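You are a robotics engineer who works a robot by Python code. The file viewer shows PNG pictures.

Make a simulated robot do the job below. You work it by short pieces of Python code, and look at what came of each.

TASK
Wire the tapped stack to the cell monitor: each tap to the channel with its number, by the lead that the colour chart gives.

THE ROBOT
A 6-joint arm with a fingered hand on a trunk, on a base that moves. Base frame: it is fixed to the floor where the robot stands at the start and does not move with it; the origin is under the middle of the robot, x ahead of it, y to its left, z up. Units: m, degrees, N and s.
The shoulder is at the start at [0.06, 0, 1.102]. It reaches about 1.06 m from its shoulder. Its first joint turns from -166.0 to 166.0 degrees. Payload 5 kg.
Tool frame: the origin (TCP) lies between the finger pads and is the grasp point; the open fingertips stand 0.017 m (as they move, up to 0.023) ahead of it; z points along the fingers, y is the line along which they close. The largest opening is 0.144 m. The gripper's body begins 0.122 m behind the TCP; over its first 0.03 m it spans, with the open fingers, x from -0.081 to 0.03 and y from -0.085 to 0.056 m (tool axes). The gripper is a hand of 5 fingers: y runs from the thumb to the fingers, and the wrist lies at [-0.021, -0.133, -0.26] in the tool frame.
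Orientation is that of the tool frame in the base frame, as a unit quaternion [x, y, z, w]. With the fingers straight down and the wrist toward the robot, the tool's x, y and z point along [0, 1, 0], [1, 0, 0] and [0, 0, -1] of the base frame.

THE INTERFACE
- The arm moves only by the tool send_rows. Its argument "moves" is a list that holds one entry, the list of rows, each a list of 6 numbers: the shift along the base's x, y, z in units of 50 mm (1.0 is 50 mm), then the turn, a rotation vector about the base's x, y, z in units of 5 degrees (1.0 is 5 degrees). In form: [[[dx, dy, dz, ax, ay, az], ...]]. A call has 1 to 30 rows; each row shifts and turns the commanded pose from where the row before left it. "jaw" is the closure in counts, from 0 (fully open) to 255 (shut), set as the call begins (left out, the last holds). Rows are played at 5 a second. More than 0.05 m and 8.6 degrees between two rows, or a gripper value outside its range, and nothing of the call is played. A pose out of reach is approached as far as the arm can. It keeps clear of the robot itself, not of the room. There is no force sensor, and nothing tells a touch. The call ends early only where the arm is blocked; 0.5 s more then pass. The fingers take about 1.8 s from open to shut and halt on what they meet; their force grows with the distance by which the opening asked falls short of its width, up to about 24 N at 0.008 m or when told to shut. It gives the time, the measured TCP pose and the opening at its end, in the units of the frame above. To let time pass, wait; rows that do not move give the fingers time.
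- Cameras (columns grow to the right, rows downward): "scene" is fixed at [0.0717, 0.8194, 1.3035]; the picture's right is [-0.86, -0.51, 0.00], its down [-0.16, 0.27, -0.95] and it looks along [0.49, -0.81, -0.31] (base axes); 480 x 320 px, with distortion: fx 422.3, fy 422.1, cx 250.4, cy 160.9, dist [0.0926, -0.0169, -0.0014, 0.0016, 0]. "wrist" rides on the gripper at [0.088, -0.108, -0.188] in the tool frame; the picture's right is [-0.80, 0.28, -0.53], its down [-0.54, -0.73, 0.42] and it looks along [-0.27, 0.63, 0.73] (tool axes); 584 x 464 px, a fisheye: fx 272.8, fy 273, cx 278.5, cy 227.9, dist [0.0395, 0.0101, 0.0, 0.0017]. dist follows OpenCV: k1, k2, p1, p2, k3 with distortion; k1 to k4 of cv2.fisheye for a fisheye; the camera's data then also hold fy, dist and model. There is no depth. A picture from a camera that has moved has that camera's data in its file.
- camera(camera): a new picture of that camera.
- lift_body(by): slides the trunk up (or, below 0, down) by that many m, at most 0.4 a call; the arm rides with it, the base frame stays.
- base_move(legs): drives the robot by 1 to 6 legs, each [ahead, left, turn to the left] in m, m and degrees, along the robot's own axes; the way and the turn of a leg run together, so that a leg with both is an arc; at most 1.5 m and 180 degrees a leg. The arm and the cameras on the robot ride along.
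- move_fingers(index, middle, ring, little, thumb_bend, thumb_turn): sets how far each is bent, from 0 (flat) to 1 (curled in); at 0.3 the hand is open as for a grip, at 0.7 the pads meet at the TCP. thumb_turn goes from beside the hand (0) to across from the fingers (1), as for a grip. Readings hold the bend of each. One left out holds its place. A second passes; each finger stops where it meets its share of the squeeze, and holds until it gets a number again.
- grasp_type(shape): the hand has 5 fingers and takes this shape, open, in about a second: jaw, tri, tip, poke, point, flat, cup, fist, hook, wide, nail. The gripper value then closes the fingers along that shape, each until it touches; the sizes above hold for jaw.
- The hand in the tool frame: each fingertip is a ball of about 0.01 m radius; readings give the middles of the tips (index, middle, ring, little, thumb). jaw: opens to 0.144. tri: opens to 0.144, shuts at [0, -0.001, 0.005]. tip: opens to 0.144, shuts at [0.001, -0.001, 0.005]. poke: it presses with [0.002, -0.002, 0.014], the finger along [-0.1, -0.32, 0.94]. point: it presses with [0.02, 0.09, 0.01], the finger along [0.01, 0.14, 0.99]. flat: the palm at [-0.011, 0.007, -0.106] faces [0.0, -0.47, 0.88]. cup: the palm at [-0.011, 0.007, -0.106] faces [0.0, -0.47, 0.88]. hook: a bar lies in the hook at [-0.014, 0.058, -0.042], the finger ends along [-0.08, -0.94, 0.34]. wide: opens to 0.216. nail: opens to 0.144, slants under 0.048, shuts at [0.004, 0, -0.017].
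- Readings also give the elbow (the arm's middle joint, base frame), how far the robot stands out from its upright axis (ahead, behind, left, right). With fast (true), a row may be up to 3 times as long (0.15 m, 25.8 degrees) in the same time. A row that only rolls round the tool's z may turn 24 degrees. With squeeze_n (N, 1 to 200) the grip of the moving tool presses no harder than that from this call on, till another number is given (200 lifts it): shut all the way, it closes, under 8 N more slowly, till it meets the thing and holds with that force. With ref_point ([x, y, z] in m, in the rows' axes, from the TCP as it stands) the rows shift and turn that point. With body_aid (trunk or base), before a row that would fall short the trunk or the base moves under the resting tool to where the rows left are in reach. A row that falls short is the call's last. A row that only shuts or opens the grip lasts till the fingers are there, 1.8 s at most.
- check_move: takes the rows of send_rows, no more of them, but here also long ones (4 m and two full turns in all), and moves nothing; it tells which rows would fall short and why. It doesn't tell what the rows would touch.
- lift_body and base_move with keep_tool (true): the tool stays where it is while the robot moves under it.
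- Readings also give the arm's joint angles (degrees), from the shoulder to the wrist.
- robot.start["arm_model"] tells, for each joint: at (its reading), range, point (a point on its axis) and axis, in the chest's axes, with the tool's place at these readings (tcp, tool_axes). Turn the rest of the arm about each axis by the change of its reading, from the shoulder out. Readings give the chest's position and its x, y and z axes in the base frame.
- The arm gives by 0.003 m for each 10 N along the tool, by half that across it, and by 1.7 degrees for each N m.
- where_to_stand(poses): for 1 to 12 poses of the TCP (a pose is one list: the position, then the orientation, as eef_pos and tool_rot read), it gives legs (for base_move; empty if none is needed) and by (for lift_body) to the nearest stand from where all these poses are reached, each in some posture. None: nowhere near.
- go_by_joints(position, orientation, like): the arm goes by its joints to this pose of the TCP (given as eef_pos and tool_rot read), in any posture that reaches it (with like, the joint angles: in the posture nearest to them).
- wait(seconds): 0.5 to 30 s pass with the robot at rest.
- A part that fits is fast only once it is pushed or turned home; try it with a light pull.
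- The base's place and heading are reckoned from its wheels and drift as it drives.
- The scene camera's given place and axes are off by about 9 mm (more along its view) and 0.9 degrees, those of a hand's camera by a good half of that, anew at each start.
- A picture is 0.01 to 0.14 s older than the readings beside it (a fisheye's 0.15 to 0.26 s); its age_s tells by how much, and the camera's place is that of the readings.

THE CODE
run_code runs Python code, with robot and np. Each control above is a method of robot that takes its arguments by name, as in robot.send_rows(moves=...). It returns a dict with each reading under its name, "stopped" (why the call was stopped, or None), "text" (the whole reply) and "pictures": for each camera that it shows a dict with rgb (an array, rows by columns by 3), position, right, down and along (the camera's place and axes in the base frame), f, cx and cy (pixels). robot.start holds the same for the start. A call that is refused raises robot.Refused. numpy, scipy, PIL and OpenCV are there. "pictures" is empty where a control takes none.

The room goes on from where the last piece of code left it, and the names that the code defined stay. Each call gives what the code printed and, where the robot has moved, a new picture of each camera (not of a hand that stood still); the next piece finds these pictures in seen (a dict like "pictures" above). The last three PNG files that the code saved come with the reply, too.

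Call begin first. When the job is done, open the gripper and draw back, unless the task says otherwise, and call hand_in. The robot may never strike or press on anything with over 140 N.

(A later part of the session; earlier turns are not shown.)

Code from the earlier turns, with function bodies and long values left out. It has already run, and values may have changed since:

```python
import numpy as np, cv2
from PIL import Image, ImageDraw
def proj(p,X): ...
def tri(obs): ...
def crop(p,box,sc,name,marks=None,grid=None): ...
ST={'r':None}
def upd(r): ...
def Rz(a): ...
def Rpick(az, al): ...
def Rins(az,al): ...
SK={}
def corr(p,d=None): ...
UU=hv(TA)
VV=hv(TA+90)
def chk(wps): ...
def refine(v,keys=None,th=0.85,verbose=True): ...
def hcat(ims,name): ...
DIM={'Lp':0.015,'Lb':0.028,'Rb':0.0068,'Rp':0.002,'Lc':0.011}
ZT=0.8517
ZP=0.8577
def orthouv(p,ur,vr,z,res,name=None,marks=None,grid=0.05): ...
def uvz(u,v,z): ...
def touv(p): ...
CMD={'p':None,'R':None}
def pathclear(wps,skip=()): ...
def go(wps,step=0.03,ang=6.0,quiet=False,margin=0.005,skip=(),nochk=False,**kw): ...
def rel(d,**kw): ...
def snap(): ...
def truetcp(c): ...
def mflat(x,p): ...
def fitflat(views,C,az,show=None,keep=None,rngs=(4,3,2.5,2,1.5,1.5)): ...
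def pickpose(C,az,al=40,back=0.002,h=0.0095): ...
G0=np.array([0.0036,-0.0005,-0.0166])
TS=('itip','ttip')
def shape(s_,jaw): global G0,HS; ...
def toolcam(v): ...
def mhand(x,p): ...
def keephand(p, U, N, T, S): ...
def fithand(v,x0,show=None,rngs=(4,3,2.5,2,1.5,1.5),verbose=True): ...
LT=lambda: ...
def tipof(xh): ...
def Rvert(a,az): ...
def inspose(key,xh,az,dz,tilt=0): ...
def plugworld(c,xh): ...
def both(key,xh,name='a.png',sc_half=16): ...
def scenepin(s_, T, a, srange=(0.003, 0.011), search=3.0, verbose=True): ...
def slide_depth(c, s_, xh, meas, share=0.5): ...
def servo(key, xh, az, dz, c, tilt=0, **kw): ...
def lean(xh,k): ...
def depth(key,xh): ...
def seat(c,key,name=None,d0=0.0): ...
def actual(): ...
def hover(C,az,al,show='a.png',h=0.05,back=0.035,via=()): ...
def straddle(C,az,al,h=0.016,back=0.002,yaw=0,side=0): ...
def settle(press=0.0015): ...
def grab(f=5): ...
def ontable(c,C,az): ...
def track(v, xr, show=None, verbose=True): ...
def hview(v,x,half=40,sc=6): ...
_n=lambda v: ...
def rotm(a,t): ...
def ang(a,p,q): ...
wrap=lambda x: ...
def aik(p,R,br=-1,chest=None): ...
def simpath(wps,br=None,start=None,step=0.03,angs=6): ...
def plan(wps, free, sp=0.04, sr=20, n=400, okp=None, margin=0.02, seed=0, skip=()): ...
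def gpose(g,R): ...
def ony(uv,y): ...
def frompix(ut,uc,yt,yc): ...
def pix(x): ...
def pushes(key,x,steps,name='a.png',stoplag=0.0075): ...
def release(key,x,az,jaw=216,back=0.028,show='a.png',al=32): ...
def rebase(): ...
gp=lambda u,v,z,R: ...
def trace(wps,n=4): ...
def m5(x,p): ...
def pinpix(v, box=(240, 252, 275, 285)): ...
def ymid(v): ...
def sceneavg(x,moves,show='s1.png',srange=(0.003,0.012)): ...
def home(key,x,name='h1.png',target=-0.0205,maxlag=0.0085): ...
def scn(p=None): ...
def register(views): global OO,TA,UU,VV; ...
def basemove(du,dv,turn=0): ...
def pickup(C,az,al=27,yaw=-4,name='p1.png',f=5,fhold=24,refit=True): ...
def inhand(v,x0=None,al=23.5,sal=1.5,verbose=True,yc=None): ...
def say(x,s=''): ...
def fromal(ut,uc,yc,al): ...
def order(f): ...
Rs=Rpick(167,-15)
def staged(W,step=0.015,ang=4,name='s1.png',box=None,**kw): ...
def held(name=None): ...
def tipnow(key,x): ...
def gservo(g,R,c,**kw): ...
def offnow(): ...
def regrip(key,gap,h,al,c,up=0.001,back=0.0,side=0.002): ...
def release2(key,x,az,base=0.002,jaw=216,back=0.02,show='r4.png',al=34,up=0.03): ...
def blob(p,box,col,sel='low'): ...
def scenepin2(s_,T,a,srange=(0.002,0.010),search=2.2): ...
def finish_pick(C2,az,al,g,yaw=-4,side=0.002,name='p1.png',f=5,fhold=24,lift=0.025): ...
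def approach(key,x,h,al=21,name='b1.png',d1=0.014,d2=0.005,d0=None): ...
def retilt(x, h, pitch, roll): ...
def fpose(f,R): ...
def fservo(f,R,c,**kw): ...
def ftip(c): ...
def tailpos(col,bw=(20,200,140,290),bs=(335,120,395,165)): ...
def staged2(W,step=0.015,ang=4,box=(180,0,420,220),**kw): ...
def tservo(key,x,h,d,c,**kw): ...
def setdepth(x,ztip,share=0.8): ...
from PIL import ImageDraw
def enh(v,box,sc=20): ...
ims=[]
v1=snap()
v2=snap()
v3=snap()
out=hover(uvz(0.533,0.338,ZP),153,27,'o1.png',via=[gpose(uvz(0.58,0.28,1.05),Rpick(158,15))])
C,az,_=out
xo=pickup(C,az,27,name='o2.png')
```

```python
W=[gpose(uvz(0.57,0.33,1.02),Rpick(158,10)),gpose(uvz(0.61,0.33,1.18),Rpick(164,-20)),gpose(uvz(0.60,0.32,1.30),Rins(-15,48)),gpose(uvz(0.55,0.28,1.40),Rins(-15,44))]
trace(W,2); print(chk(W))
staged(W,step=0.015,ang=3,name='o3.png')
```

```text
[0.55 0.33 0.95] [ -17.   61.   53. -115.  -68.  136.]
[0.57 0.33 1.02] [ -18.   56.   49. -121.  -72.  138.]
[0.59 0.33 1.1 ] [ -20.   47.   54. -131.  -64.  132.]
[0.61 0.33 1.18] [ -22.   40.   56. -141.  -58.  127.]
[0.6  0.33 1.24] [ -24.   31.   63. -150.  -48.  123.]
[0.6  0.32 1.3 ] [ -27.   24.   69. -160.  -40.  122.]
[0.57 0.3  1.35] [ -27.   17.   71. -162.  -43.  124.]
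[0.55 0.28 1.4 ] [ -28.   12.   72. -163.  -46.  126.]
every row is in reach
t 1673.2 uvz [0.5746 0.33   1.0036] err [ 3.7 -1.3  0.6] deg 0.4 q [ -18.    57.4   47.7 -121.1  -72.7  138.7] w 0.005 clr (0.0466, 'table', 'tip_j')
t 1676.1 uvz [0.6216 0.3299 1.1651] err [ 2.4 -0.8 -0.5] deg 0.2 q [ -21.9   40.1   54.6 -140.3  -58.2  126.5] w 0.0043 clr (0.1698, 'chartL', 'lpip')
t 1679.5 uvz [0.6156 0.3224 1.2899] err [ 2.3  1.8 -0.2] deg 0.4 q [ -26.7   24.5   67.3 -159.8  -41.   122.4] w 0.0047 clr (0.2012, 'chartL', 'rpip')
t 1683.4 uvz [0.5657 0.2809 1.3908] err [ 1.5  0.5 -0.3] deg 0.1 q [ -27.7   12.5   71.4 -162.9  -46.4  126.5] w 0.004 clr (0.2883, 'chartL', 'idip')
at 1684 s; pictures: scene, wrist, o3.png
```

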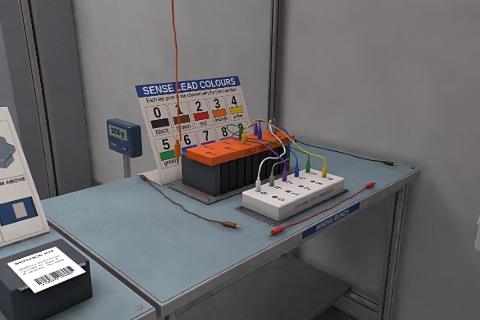

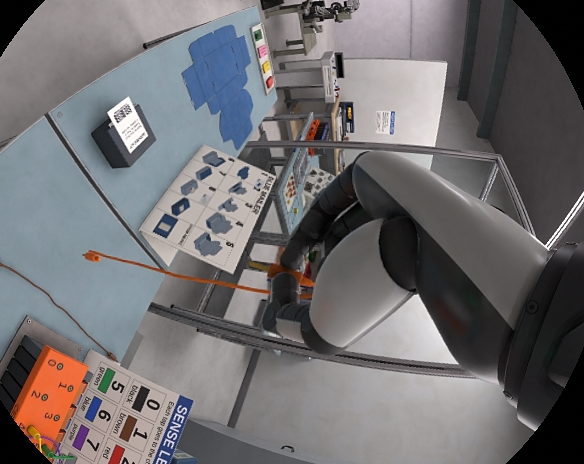

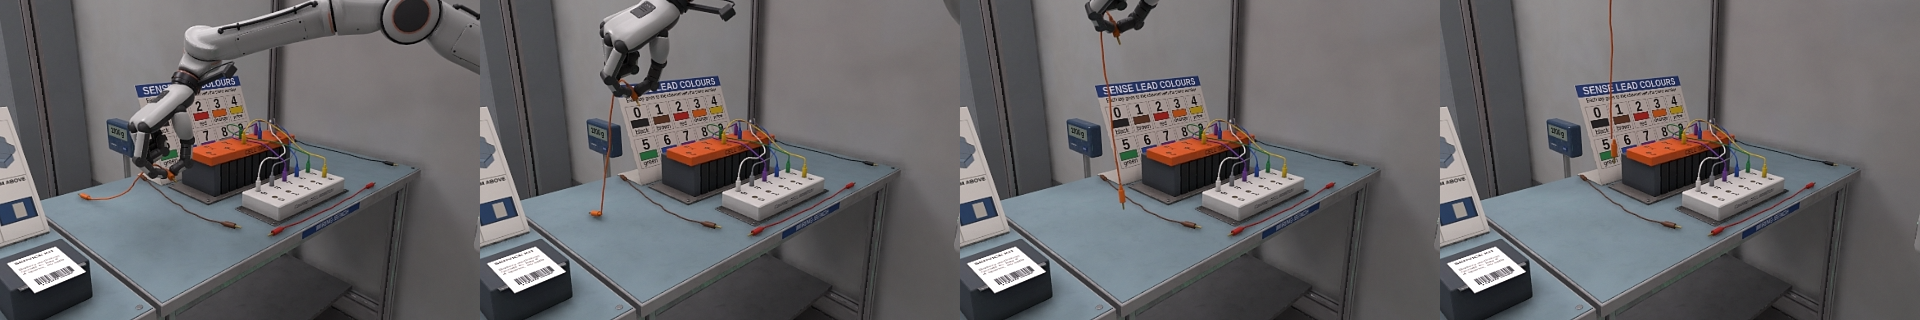

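```python
v=snap(); c=corr(v); s_=scn()
ub=blob(c,(70,240,110,270),(200,80,30)); us=blob(s_,(168,138,188,162),(200,80,30)); print(ub,us)
P,e=tri([(c,ub),(s_,us)]); print(np.round(touv(P),3),e)
W=[gpose(uvz(0.53,0.10,1.41),Rins(-12,44)),gpose(uvz(0.52,-0.12,1.41),Rins(-12,44)),gpose(uvz(0.50,-0.37,1.39),Rins(-22,42))]
trace(W,2); print(chk(W), pathclear(W,skip=TS))
```

```text
(np.float64(85.6), np.float64(249.3)) (np.float64(177.3), np.float64(150.0))
[0.601 0.281 1.051] [array([-0.6,  0. ]), array([-0.4, -0.2])]
[0.54 0.19 1.4 ] [ -19.    1.   84. -150.  -47.  111.]
[0.53 0.1  1.41] [  -8.   -7.   92. -135.  -53.   96.]
[ 0.52 -0.01  1.41] [   7.  -12.   97. -120.  -65.   84.]
[ 0.52 -0.12  1.41] [  24.  -12.   97. -107.  -80.   76.]
[ 0.51 -0.25  1.4 ] [ 41. -10.  97. -99. -90.  69.]
[ 0.5  -0.37  1.39] [ 56.  -3.  91. -93. -98.  65.]
every row is in reach (0.0891, 'wall', 'wrist')
at 1687 s; pictures: scene, wrist
```

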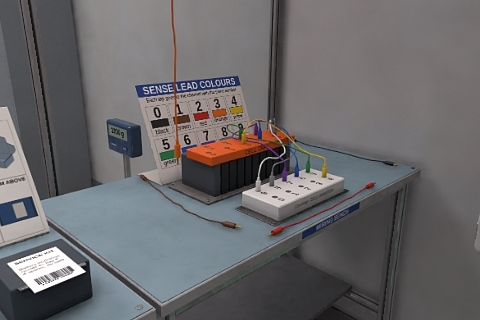

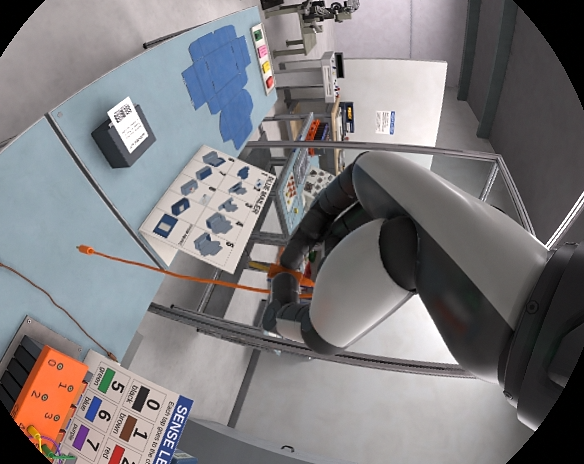

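```python
staged(W,step=0.012,ang=3,name='o4.png')
upd(robot.wait(seconds=2))
W2=[gpose(uvz(0.46,-0.375,1.26),Rins(-22,42)),gpose(uvz(0.46,-0.375,1.228),Rins(-22,42)),gpose(uvz(0.53,-0.375,1.16),Rins(-22,42))]
trace(W2,2); print(chk(W2), pathclear(W2,skip=TS))
```

```text
t 1691.7 uvz [0.5459 0.0999 1.4012] err [ 1.3 -1.2  0.1] deg 0.4 q [  -8.6   -5.7   90.9 -135.4  -53.6   96.8] w 0.0039 clr (0.3596, 'wall', 'fore')
t 1697.2 uvz [ 0.5347 -0.1203  1.4   ] err [ 0.  -1.1 -1.1] deg 0.2 q [  23.9  -10.9   96.  -107.   -79.7   75.7] w 0.0037 clr (0.3091, 'wall', 'wrist')
t 1703.6 uvz [ 0.5153 -0.3706  1.3803] err [ 0.9  1.  -1.3] deg 0.3 q [ 54.8  -2.5  91.3 -93.6 -97.1  65.1] w 0.0037 clr (0.0891, 'wall', 'wrist')
[ 0.48 -0.37  1.32] [ 57.  -5. 103. -93. -93.  55.]
[ 0.46 -0.37  1.26] [ 59.  -6. 113. -93. -90.  44.]
[ 0.46 -0.37  1.24] [ 59.  -5. 114. -93. -88.  41.]
[ 0.46 -0.37  1.23] [ 59.  -5. 116. -93. -87.  39.]
[ 0.5  -0.37  1.19] [ 56.   1. 115. -93. -81.  34.]
[ 0.53 -0.37  1.16] [ 53.   7. 113. -93. -76.  29.]
every row is in reach (0.0841, 'wall', 'wrist')
at 1707 s; pictures: scene, wrist, o4.png
```

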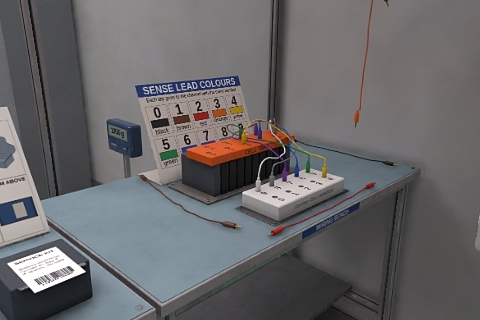

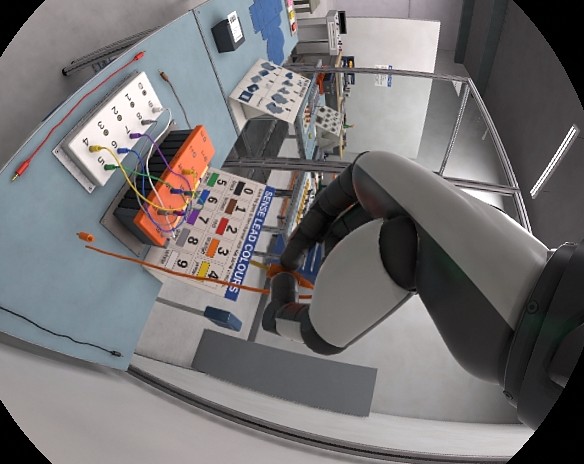

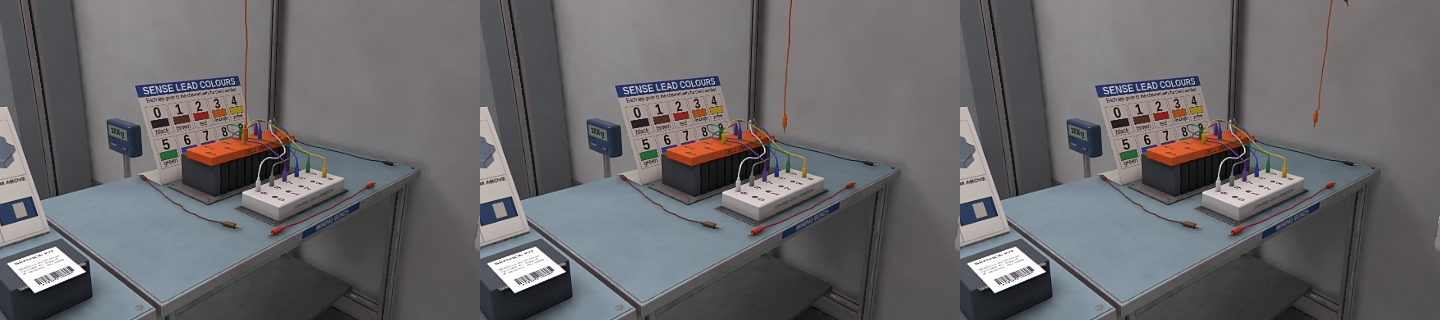

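```python
staged(W2[:1],step=0.012,ang=3,name=None); upd(robot.wait(seconds=3))
OR=(200,80,30)
tailpos(OR,bw=(40,190,130,290),bs=(340,140,390,185))
hcat([crop(scn(),(320,110,420,200),6,None),crop(snap(),(20,170,180,310),4,None)],'o5.png')
```

```text
t 1714.0 uvz [ 0.4755 -0.377   1.2514] err [ 0.8 -0.5 -0.2] deg 0.2 q [ 59.2  -5.6 112.6 -93.5 -89.5  43.8] w 0.0041 clr (0.0841, 'wall', 'wrist')
not found (np.float64(79.6), np.float64(243.4)) None
at 1719 s; pictures: scene, wrist, o5.png
```

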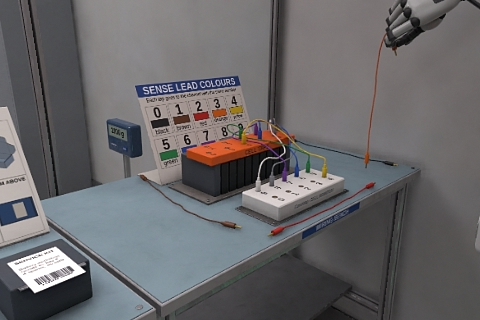

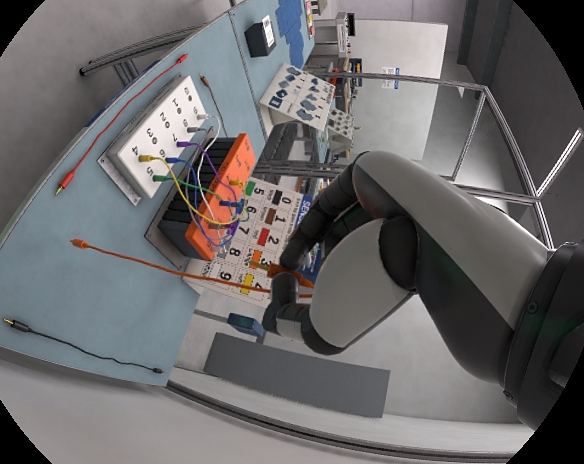

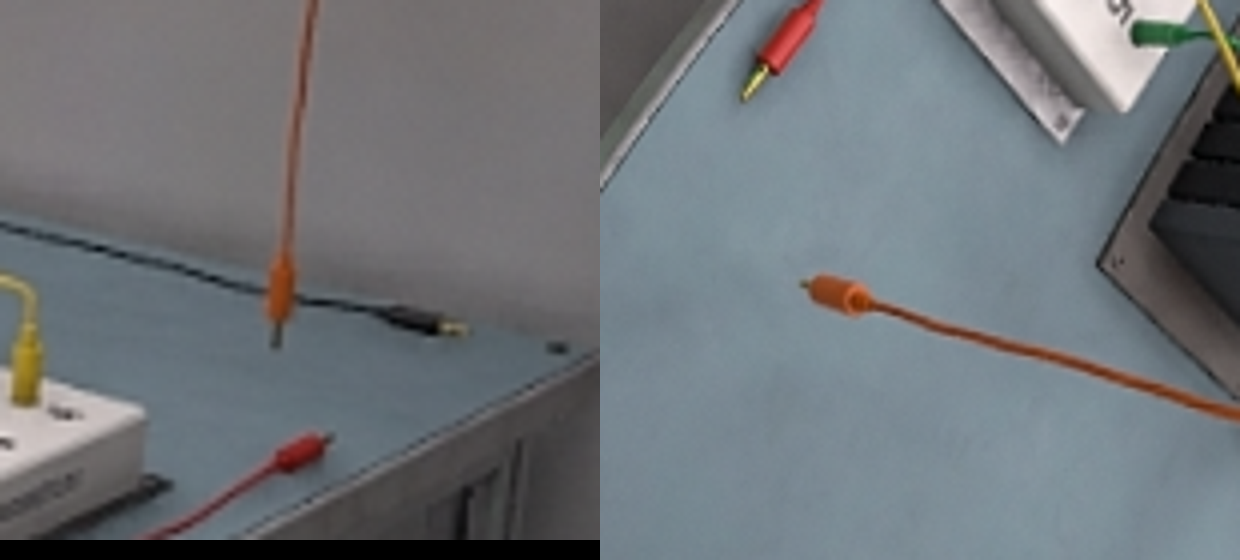

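```python
c=refine(snap(),verbose=False); s_=scn()
P,e=tri([(c,(70.0,240.8)),(s_,(365.5,167.4))]); print(np.round(touv(P),4),e, 'height',P[2]-ZT)
```

```text
[ 0.5094 -0.3822  0.8795] [array([0.1, 0. ]), array([0., 0.])] height 0.027845236759968195
at 1719 s; pictures: scene, wrist
```

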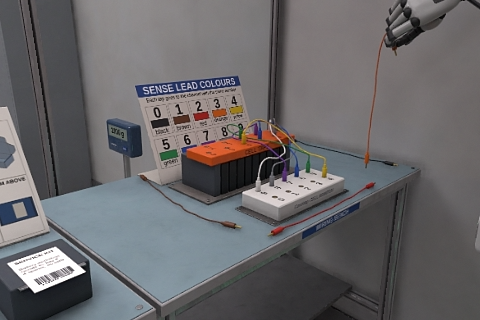

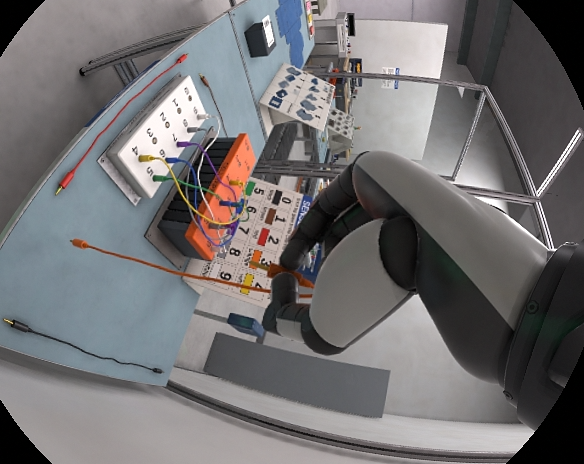

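```python
rel(-UU*0.008+VV*0.026-[0,0,0.012],step=0.004,skip=TS,quiet=True); upd(robot.wait(seconds=2))
rel([0,0,-0.017],step=0.004,skip=TS,quiet=True); i1=crop(scn(),(320,110,420,200),5,None)
rel(UU*0.03-[0,0,0.025],step=0.005,skip=TS,quiet=True); i2=crop(scn(),(320,110,420,200),5,None)
rel(UU*0.04-[0,0,0.045],step=0.006,skip=TS); i3=crop(scn(),(320,110,420,200),5,None); held()
hcat([i1,i2,i3],'o6.png')
```

```text
t 1730.6 uvz [ 0.5392 -0.3512  1.1524] err [ 2.4 -1.  -0.2] deg 0.3 q [ 50.8   4.2 116.5 -92.8 -73.1  28.4] w 0.0041 clr (0.1101, 'wall', 'wrist')
at 1731 s; pictures: scene, wrist, o6.png
```

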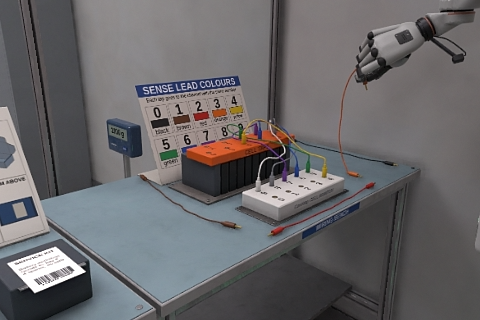

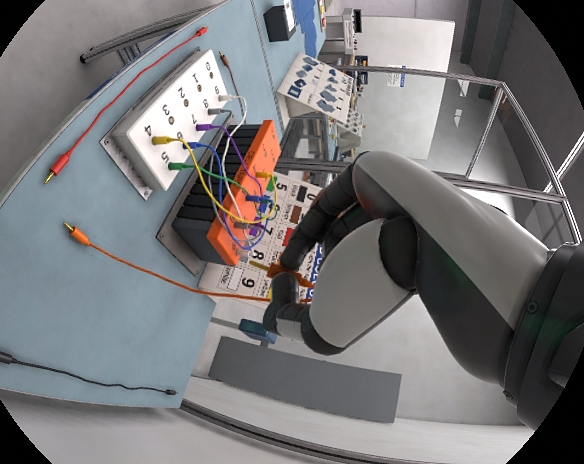

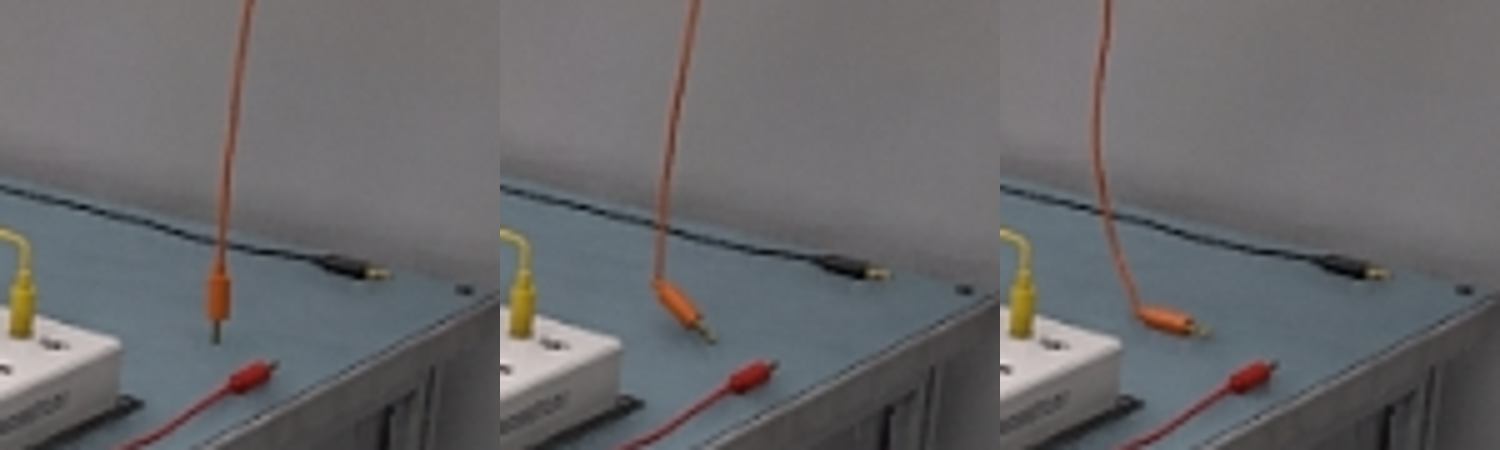

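```python
xo=inhand(snap(),xo,al=21)
W=[gpose(uvz(0.535,-0.27,1.11),Rins(-25,30)),gpose(uvz(0.53,-0.17,1.04),Rins(-30,24)),gpose(uvz(0.522,-0.125,0.99),Rins(-36,21))]
trace(W,2); print(chk(W+[inspose('M3',xo,-36,-0.022)]), pathclear(W,skip=TS))
ims=staged2(W,step=0.012,ang=3,box=(240,40,440,220)); hcat(ims,'o7.png')
```

```text
plug C [ 3.3 -2.7 -9.8] alpha 21.0 yaw 0.4 tip [32.2 -2.5  1.3] r -11.1 px [[249.4, 261.6], [283.5, 274.8]] res 0.21 w 0.0041
[ 0.53 -0.31  1.14] [ 47.   1. 126. -83. -65.  13.]
[ 0.54 -0.27  1.11] [ 42.   1. 135. -69. -60.  -6.]
[ 0.53 -0.22  1.08] [ 33.   2. 142. -50. -56. -24.]
[ 0.53 -0.17  1.04] [ 23.   7. 147. -26. -59. -42.]
[ 0.53 -0.15  1.02] [ 16.  12. 149.  -9. -64. -50.]
[ 0.52 -0.12  0.99] [  8.  18. 150.   8. -72. -54.]
would fall short: row 3, 4 (row 3: joint 3 at its end (1 is at the shoulder); short by 0.066 m and 7.0 degrees; another posture of the arm reaches the last pose; with body_aid the robot looks for a place from which the rows are in reach) (0.0843, 'monitor', 'idip')
w 0.0041 w 0.0038 Traceback (most recent call last):
  File "code254", line 4, in <module>
    ims=staged2(W,step=0.012,ang=3,box=(240,40,440,220)); hcat(ims,'o7.png')
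  File "code197", line 4, in staged2
    go([w],step=step,ang=ang,skip=TS,quiet=True,**kw); held(); print('w',ST['r']['gripper_width'],end=' ')
    ~~^^^^^^^^^^^^^^^^^^^^^^^^^^^^^^^^^^^^^^^^^^^^^^^
RuntimeError: would fall short: row 1 (row 1: joint 3 at its end (1 is at the shoulder); short by 0.063 m and 6.0 degrees; the last pose is in reach with the trunk moved by -0.2 m; with body_aid the robot looks for a place from which the rows are in reach)
at 1736 s; pictures: scene, wrist
```

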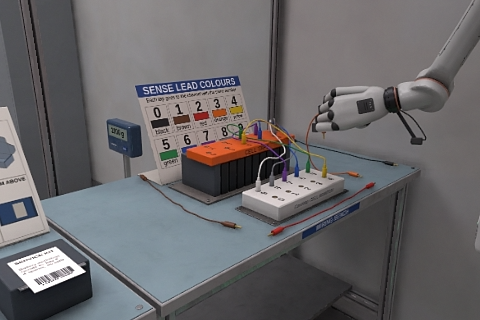

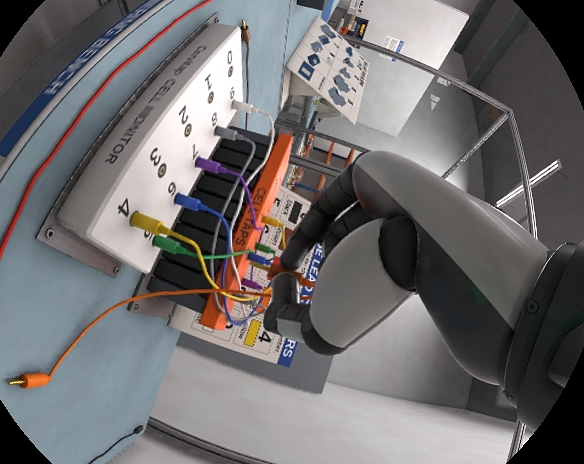

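```python
def basekeep(du,dv):
    hd=ST['r']['robot x, y, heading'][2]; d=Rz(-hd)@(UU*du+VV*dv) if abs(Rz(90)[0,0])<1e-6 else Rz(-np.radians(hd))@(UU*du+VV*dv)
    r=upd(robot.base_move(legs=[[float(d[0]),float(d[1]),0.0]],keep_tool=True))
    print(r['robot x, y, heading'],r['stopped'],'base uv',np.round(touv(np.r_[r['robot x, y, heading'][:2],0]),4)); snap(); rebase()
basekeep(-0.045,0); held()
c=refine(snap())
W=[gpose(uvz(0.522,-0.125,0.99),Rins(-36,21))]
trace(W,2); print(chk(W+[inspose('M3',xo,-36,-0.024)]), pathclear(W,skip=TS))
```

```text
[-0.1495, -0.1684, 0.1] None base uv [-0.1072 -0.1982  0.    ]
refine 4 rms 0.02 [-0.1 -0.4  0.3] [-0.01 -0.01  0.05]
[ 0.53 -0.15  1.02] [ 15.  16. 142. -10. -61. -49.]
[ 0.52 -0.12  0.99] [  9.  21. 142.   5. -68. -54.]
every row is in reach (0.0843, 'monitor', 'idip')
at 1739 s; pictures: scene, wrist
```

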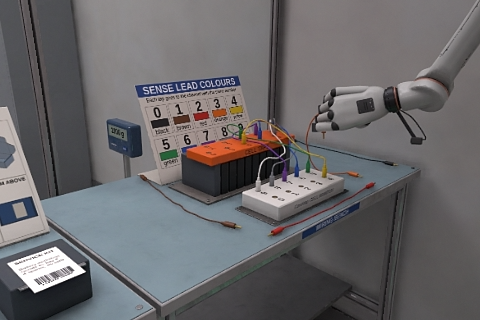

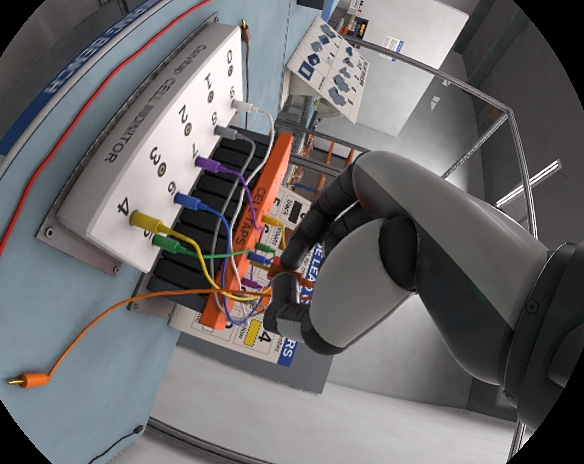

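```python
ims=staged2(W,step=0.012,ang=3,box=(240,40,440,220))
h=-36
xo,c,s_,meas=approach('M3',xo,h,al=20.5,name='o8.png',d0=0.03)
```

```text
w 0.0037 t 1744.8 uvz [ 0.5356 -0.124   0.9315] err [ 0.2  1.  -0.5] deg 0.4 q [  7.4  32.9 139.8  11.6 -79.2 -52.3] w 0.004 clr (0.0292, 'monitor', 'tip_j')
plug C [ 3.  -1.5 -9.3] alpha 20.5 yaw -1.8 tip [32.  -2.5  1.5] r -10.9 px [[249.5, 261.7], [283.8, 273.9]] res 0.20 w 0.004
no sockets
tip-socket uvz mm [-1.37  0.71  6.67] tilt uv deg [-0.7 -0.6] w 0.004
camera uvz [ 0.295 -0.147  0.917]
scene pin offset px 0.40 (contrast 35.8)
at 1746 s; pictures: scene, wrist, o8.png
```

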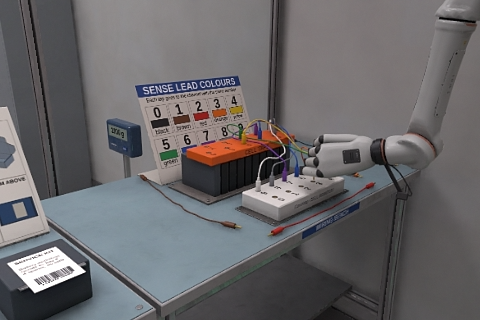

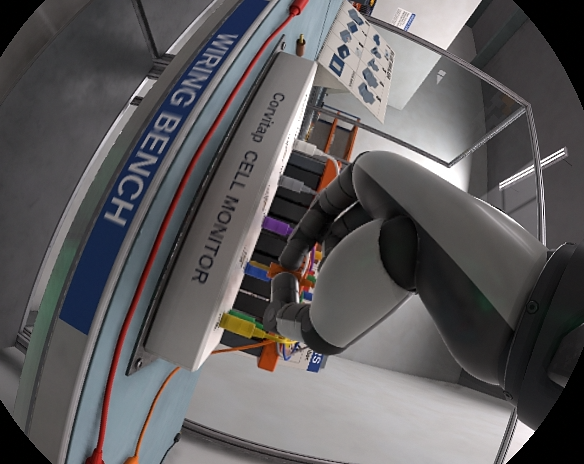

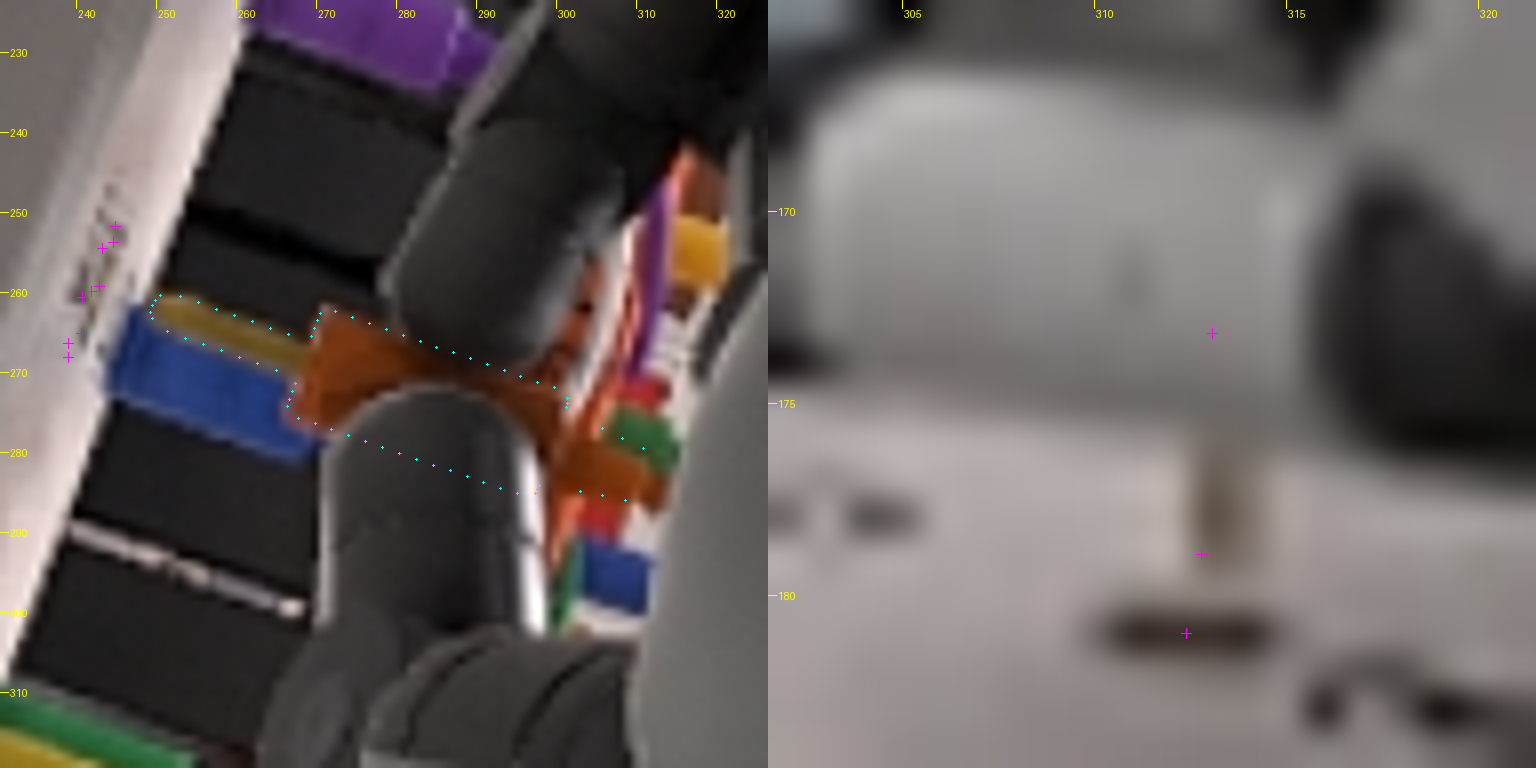

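```python
xo=slide_depth(c,s_,xo,meas,share=0.7)
T,a=plugworld(c,xo); print(np.round((touv(T)-touv(SK['M3']))*1000,1))
d=SK['M3']+[0,0,0.0035]-T; d=d-VV*(d@VV)+VV*0.0
rel(d,step=0.002,skip=TS,margin=-0.004,quiet=True)
c,s_=both('M3',xo,'o9.png',sc_half=10)
T,a=plugworld(c,xo); meas=scenepin2(s_,T,a,(0.002,0.008))
```

```text
depth shift -1.3 mm -> C [  3.2  -1.9 -10.1] alpha 19.9 yaw -2.1 tip [32.3 -3.1  0.4]
[-2.7  0.6  6.8]
no sockets
tip-socket uvz mm [-0.08 -1.34  3.12] tilt uv deg [-1.3 -0.7] w 0.004
scene pin offset px -0.00 (contrast 34.4)
at 1747 s; pictures: scene, wrist, o9.png
```

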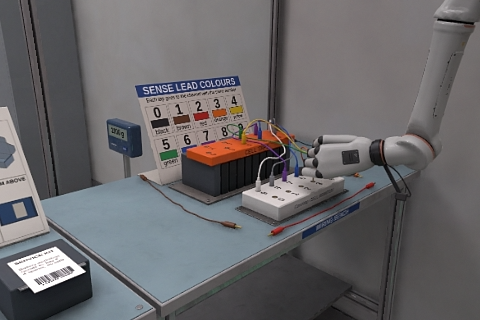

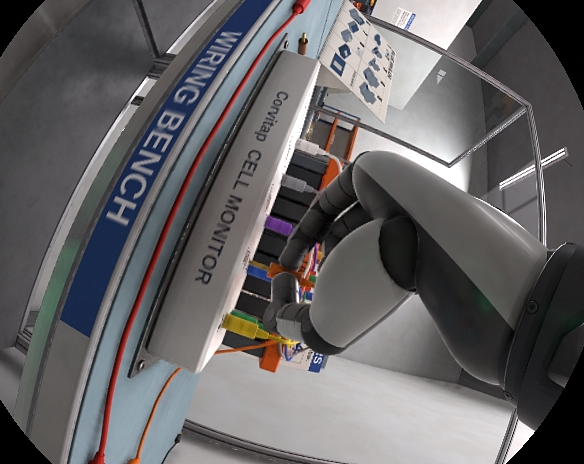

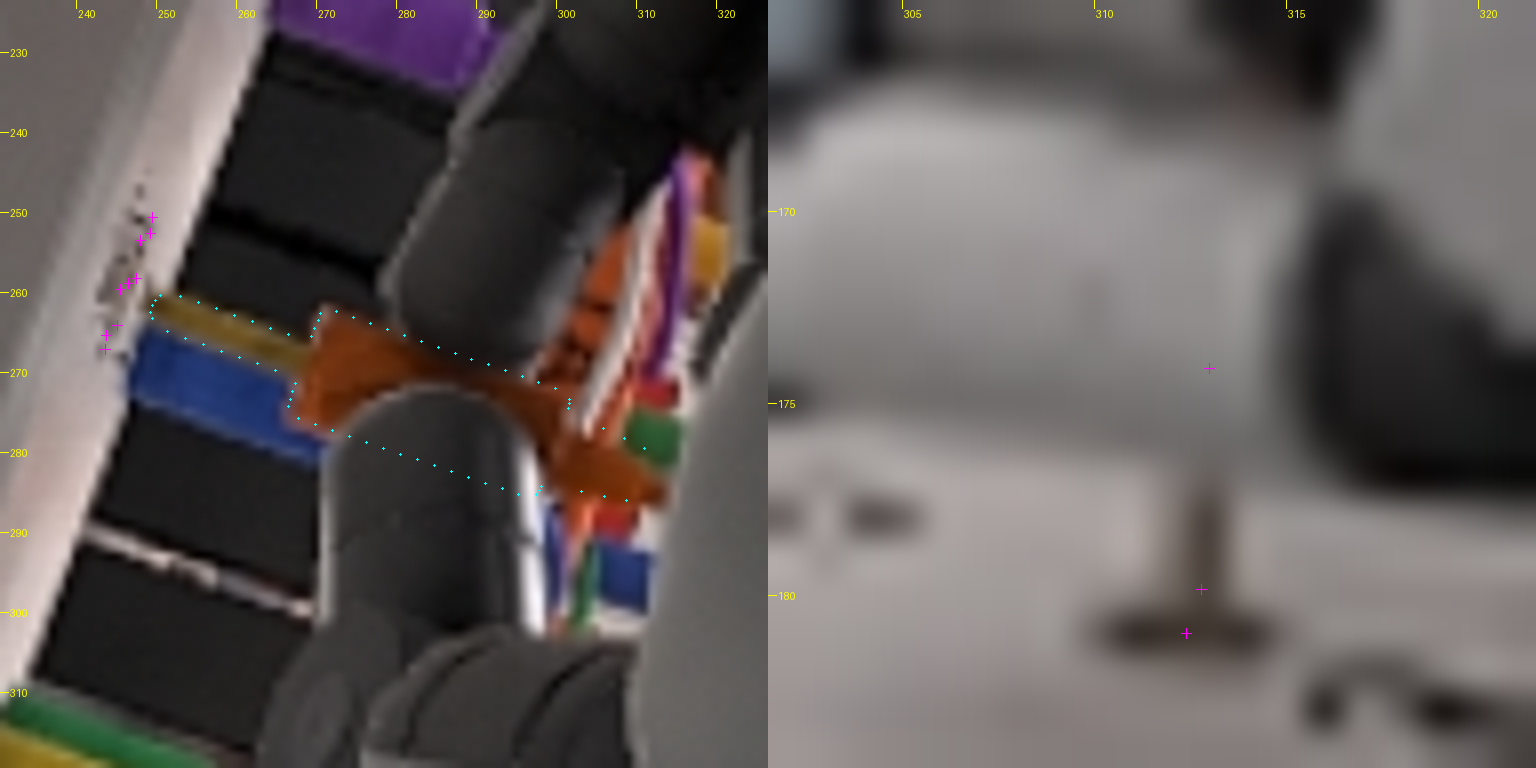

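```python
rel(VV*0.001,step=0.001,skip=TS,margin=-0.004,quiet=True)
z=pushes('M3',xo,[0.003,0.003,0.003],'o10.png')
```

```text
cmd [ 0.5 -0.2 -0.6] read [-0.6 -0.3  0.4] cam [ 0.2  0.3 -1.1] 0.004
cmd [ 0.5 -0.2 -3.6] read [-0.6  0.3 -4. ] cam [ 0.3  1.2 -1.8] 0.0042
cmd [ 0.5 -0.2 -6.6] read [-0.4  0.4 -8.2] cam [-0.2 -0.2 -6.7] 0.0029
at 1753 s; pictures: scene, wrist, o10.png
```

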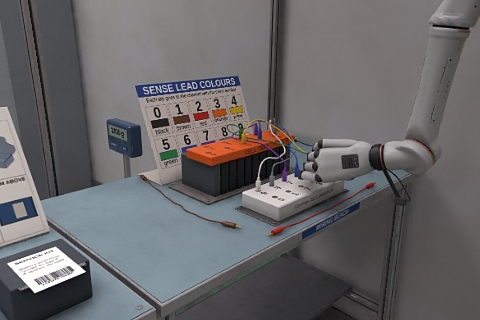

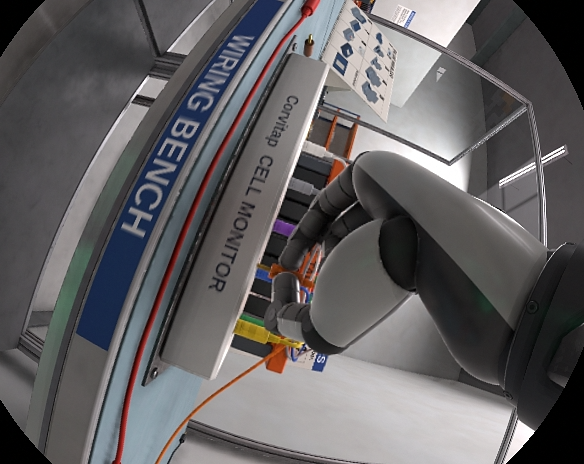

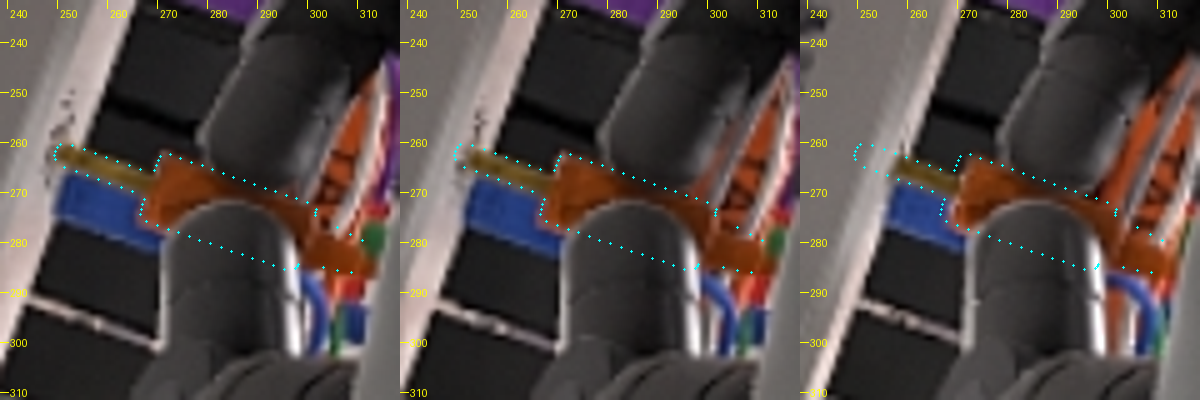

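```python
z=pushes('M3',xo,[0.004,0.004,0.003,0.003,0.002],'o11.png',stoplag=0.0055)
```

```text
cmd [  0.5  -0.2 -10.6] read [ 0.   0.6 -8.7] cam [ 0.9  1.  -9.1] 0.003
cmd [  0.5  -0.2 -14.6] read [  0.4   1.1 -12.3] cam [  0.2   0.9 -12.3] 0.003
cmd [  0.5  -0.2 -17.6] read [ -0.2   1.1 -12.8] cam [  0.1   0.8 -12.4] 0.0035
cmd [  0.5  -0.2 -20.6] read [  0.2   1.1 -15.3] cam [  0.3   0.4 -15.1] 0.0034
cmd [  0.5  -0.2 -22.6] read [ -1.4  -0.4 -19.2] cam [ -0.5  -0.6 -19.2] 0.0033
at 1759 s; pictures: scene, wrist, o11.png
```

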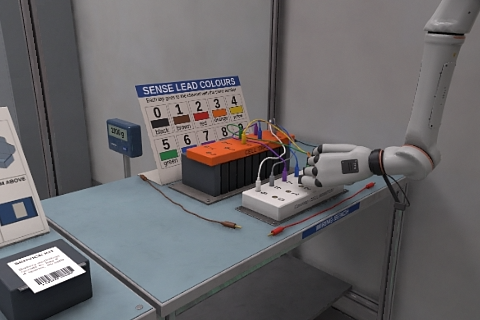

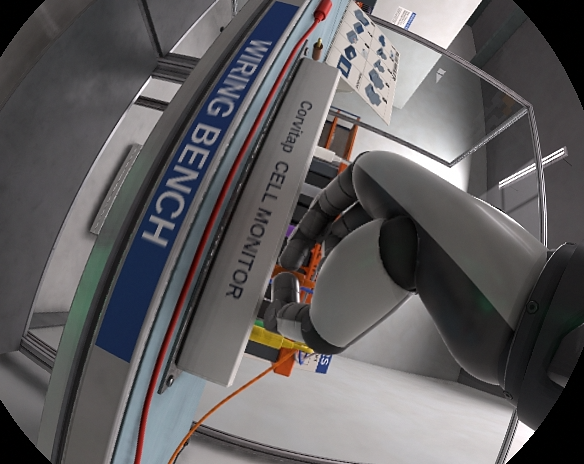

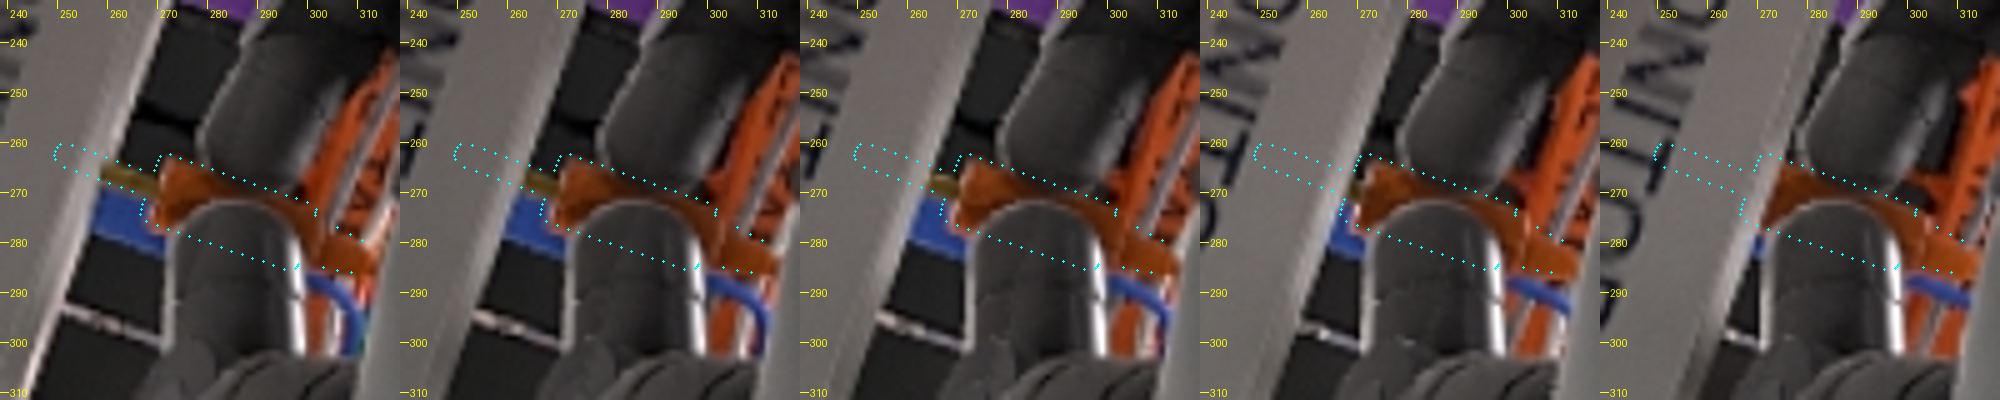

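```python
z=pushes('M3',xo,[0.002],'o12.png',stoplag=0.007)
c=release2('M3',xo,-36,base=0.0,show='o13.png',al=34,up=0.03)
```

```text
cmd [  0.5  -0.2 -24.6] read [ -1.3  -0.2 -19.5] cam [ -0.3  -0.3 -19.4] 0.0035
cmd [  0.5  -0.2 -24.6] read [ -1.3  -0.1 -19.5] cam [ -0.3  -0.3 -19.4] 0.0035
t 1766.6 uvz [ 0.5126 -0.1137  0.9495] err [-1.6  0.6  0.5] deg 0.4 q [  7.5  19.5 141.8  -3.2 -52.9 -48. ] w 0.0223 clr (0.0308, 'monitor', 'idip')
refine 2 rms 0.02 [ 0.1  0.1 -0.2] [-0.01  0.04  0.04]
M3 gap mm 2.1 res 0.08
at 1767 s; pictures: scene, wrist, o12.png, o13.png
```

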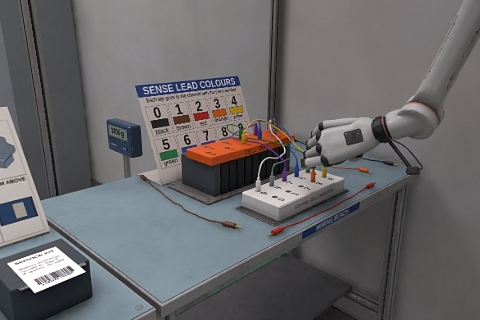

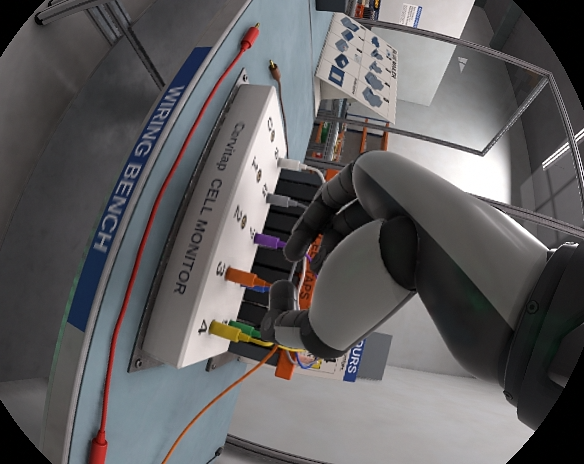

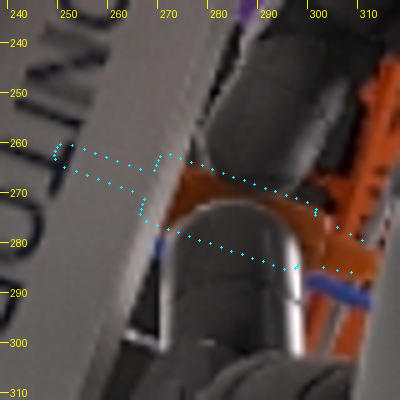

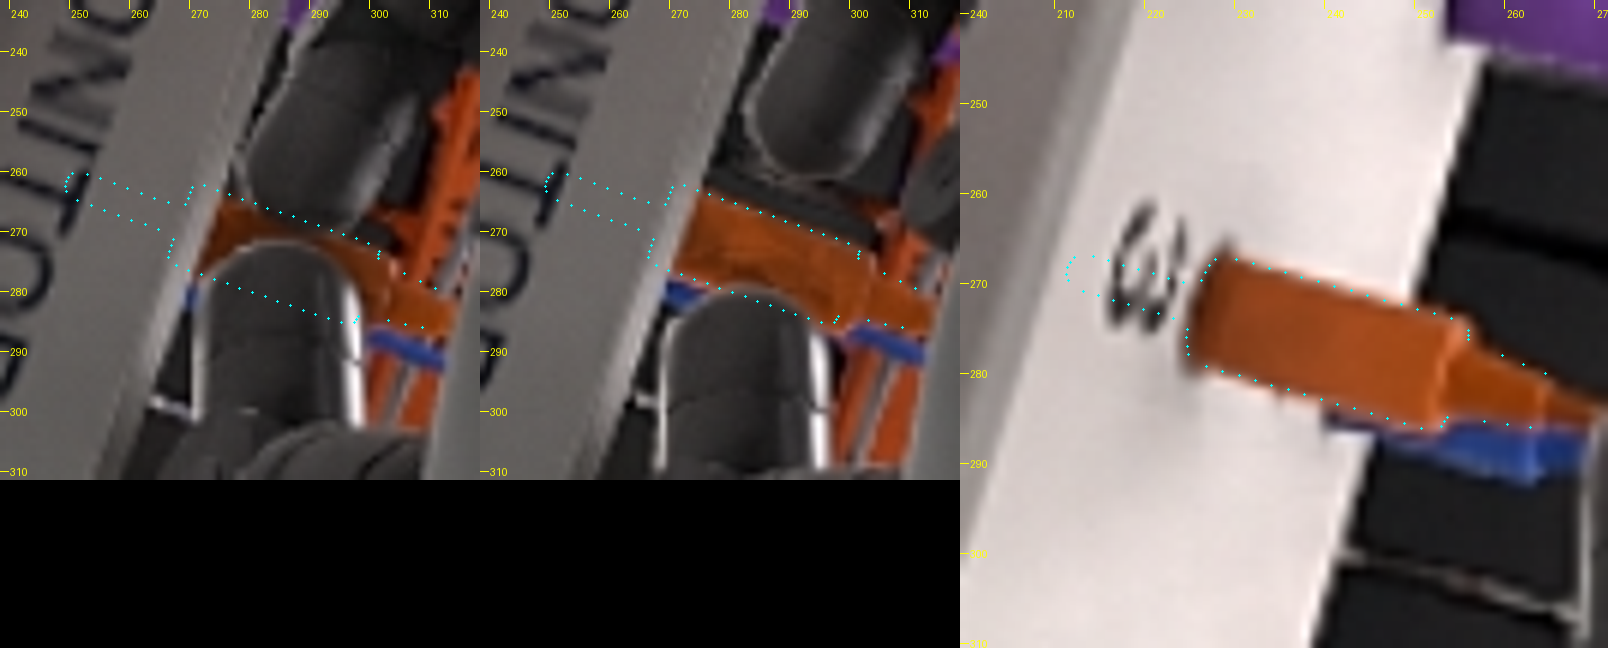

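```python
def strip(c,key,res=0.00012,zr=(-0.006,0.042),lat=0.011):
    S=SK[key]; d=S-c['position']; d[2]=0; d/=np.linalg.norm(d); e=np.array([d[1],-d[0],0])
    zs=np.arange(zr[1],zr[0],-res); ls=np.arange(-lat,lat,res); Z,Lq=np.meshgrid(zs,ls,indexing='ij')
    P=S+Z[...,None]*np.array([0,0,1.])+Lq[...,None]*e; U=proj(c,P.reshape(-1,3)).reshape(Z.shape+(2,)).astype(np.float32)
    im=Image.fromarray(cv2.remap(c['rgb'],U[...,0],U[...,1],cv2.INTER_CUBIC)); dr=ImageDraw.Draw(im)
    for z in (0,DIM['Lb']):
        y=(zr[1]-z)/res; dr.line([0,y,30,y],fill='cyan'); dr.line([len(ls)-30,y,len(ls),y],fill='cyan')
    dr.text((3,3),key,fill='lime'); return im
print(DIM)
hcat([strip(c,k) for k in ['M4','M3','M7','M8','M9']],'o14.png')
```

```text
{'Lp': 0.0172, 'Lb': 0.0275, 'Rb': 0.006, 'Rp': 0.002, 'Lc': 0.011}
at 1767 s; pictures: o14.png
```

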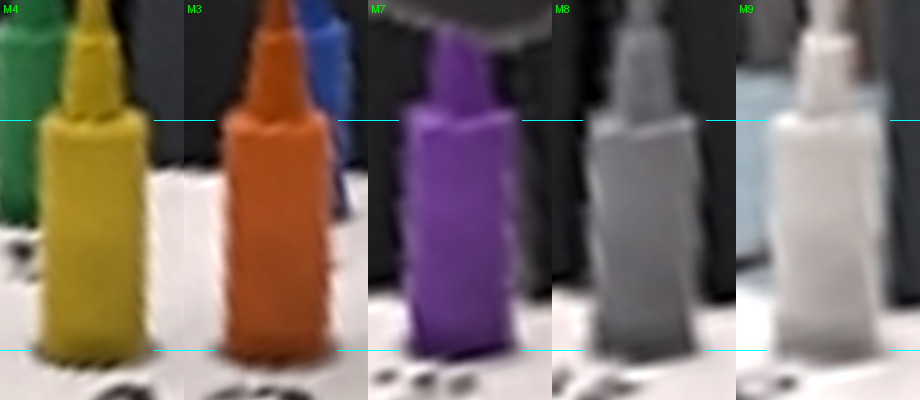

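```python
g=CMD['p']+CMD['R']@G0
W=[gpose(g-UU*0.012+[0,0,0.04],Rins(-28,40)),gpose(uvz(0.51,-0.12,1.08),Rins(-15,50)),gpose(uvz(0.52,-0.22,1.10),Rpick(167,-5))]
trace(W,2); print(chk(W),pathclear(W,skip=TS))
ims=staged2(W[:1],step=0.012,ang=3,box=(240,40,440,220)) if False else None
go(W[:1],step=0.012,ang=3,skip=TS); i1=crop(scn(),(240,60,440,220),3,None)
go(W[1:],step=0.02,ang=5,skip=TS)
basekeep(0.045,0)
c=refine(snap()); hcat([i1,orthouv(c,(0.42,0.72),(-0.48,0.0),ZP,0.0007,None,grid=0.05)],'o15.png')
```

```text
[ 0.49 -0.11  0.98] [ 11.  15. 142. -20. -47. -39.]
[ 0.49 -0.11  1.  ] [ 14.  10. 141. -37. -42. -27.]
[ 0.5  -0.11  1.04] [ 19.   7. 133. -71. -41.   2.]
[ 0.51 -0.12  1.08] [ 22.   7. 123. -92. -50.  27.]
[ 0.51 -0.17  1.09] [  26.   15.  106. -111.  -69.   62.]
[ 0.52 -0.22  1.1 ] [  29.   28.   84. -114.  -94.   88.]
every row is in reach (0.0648, 'monitor', 'idip')
t 1768.4 uvz [ 0.5008 -0.1119  0.986 ] err [-1.5 -0.  -1.4] deg 0.2 q [ 14.   10.4 140.5 -37.2 -42.  -27.5] w 0.0223 clr (0.0648, 'monitor', 'idip')
t 1772.1 uvz [ 0.5231 -0.2185  1.0831] err [-1.7  1.4 -0.7] deg 0.2 q [  29.2   27.6   84.7 -114.4  -93.2   88.2] w 0.0223 clr (0.109, 'monitor', 'idip')
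[-0.1047, -0.1841, -0.3] None base uv [-0.06   -0.2033  0.    ]
refine 3 rms 0.04 [ 0.1 -0.3  0.3] [-0.    0.04  0.03]
at 1775 s; pictures: scene, wrist, o15.png
```

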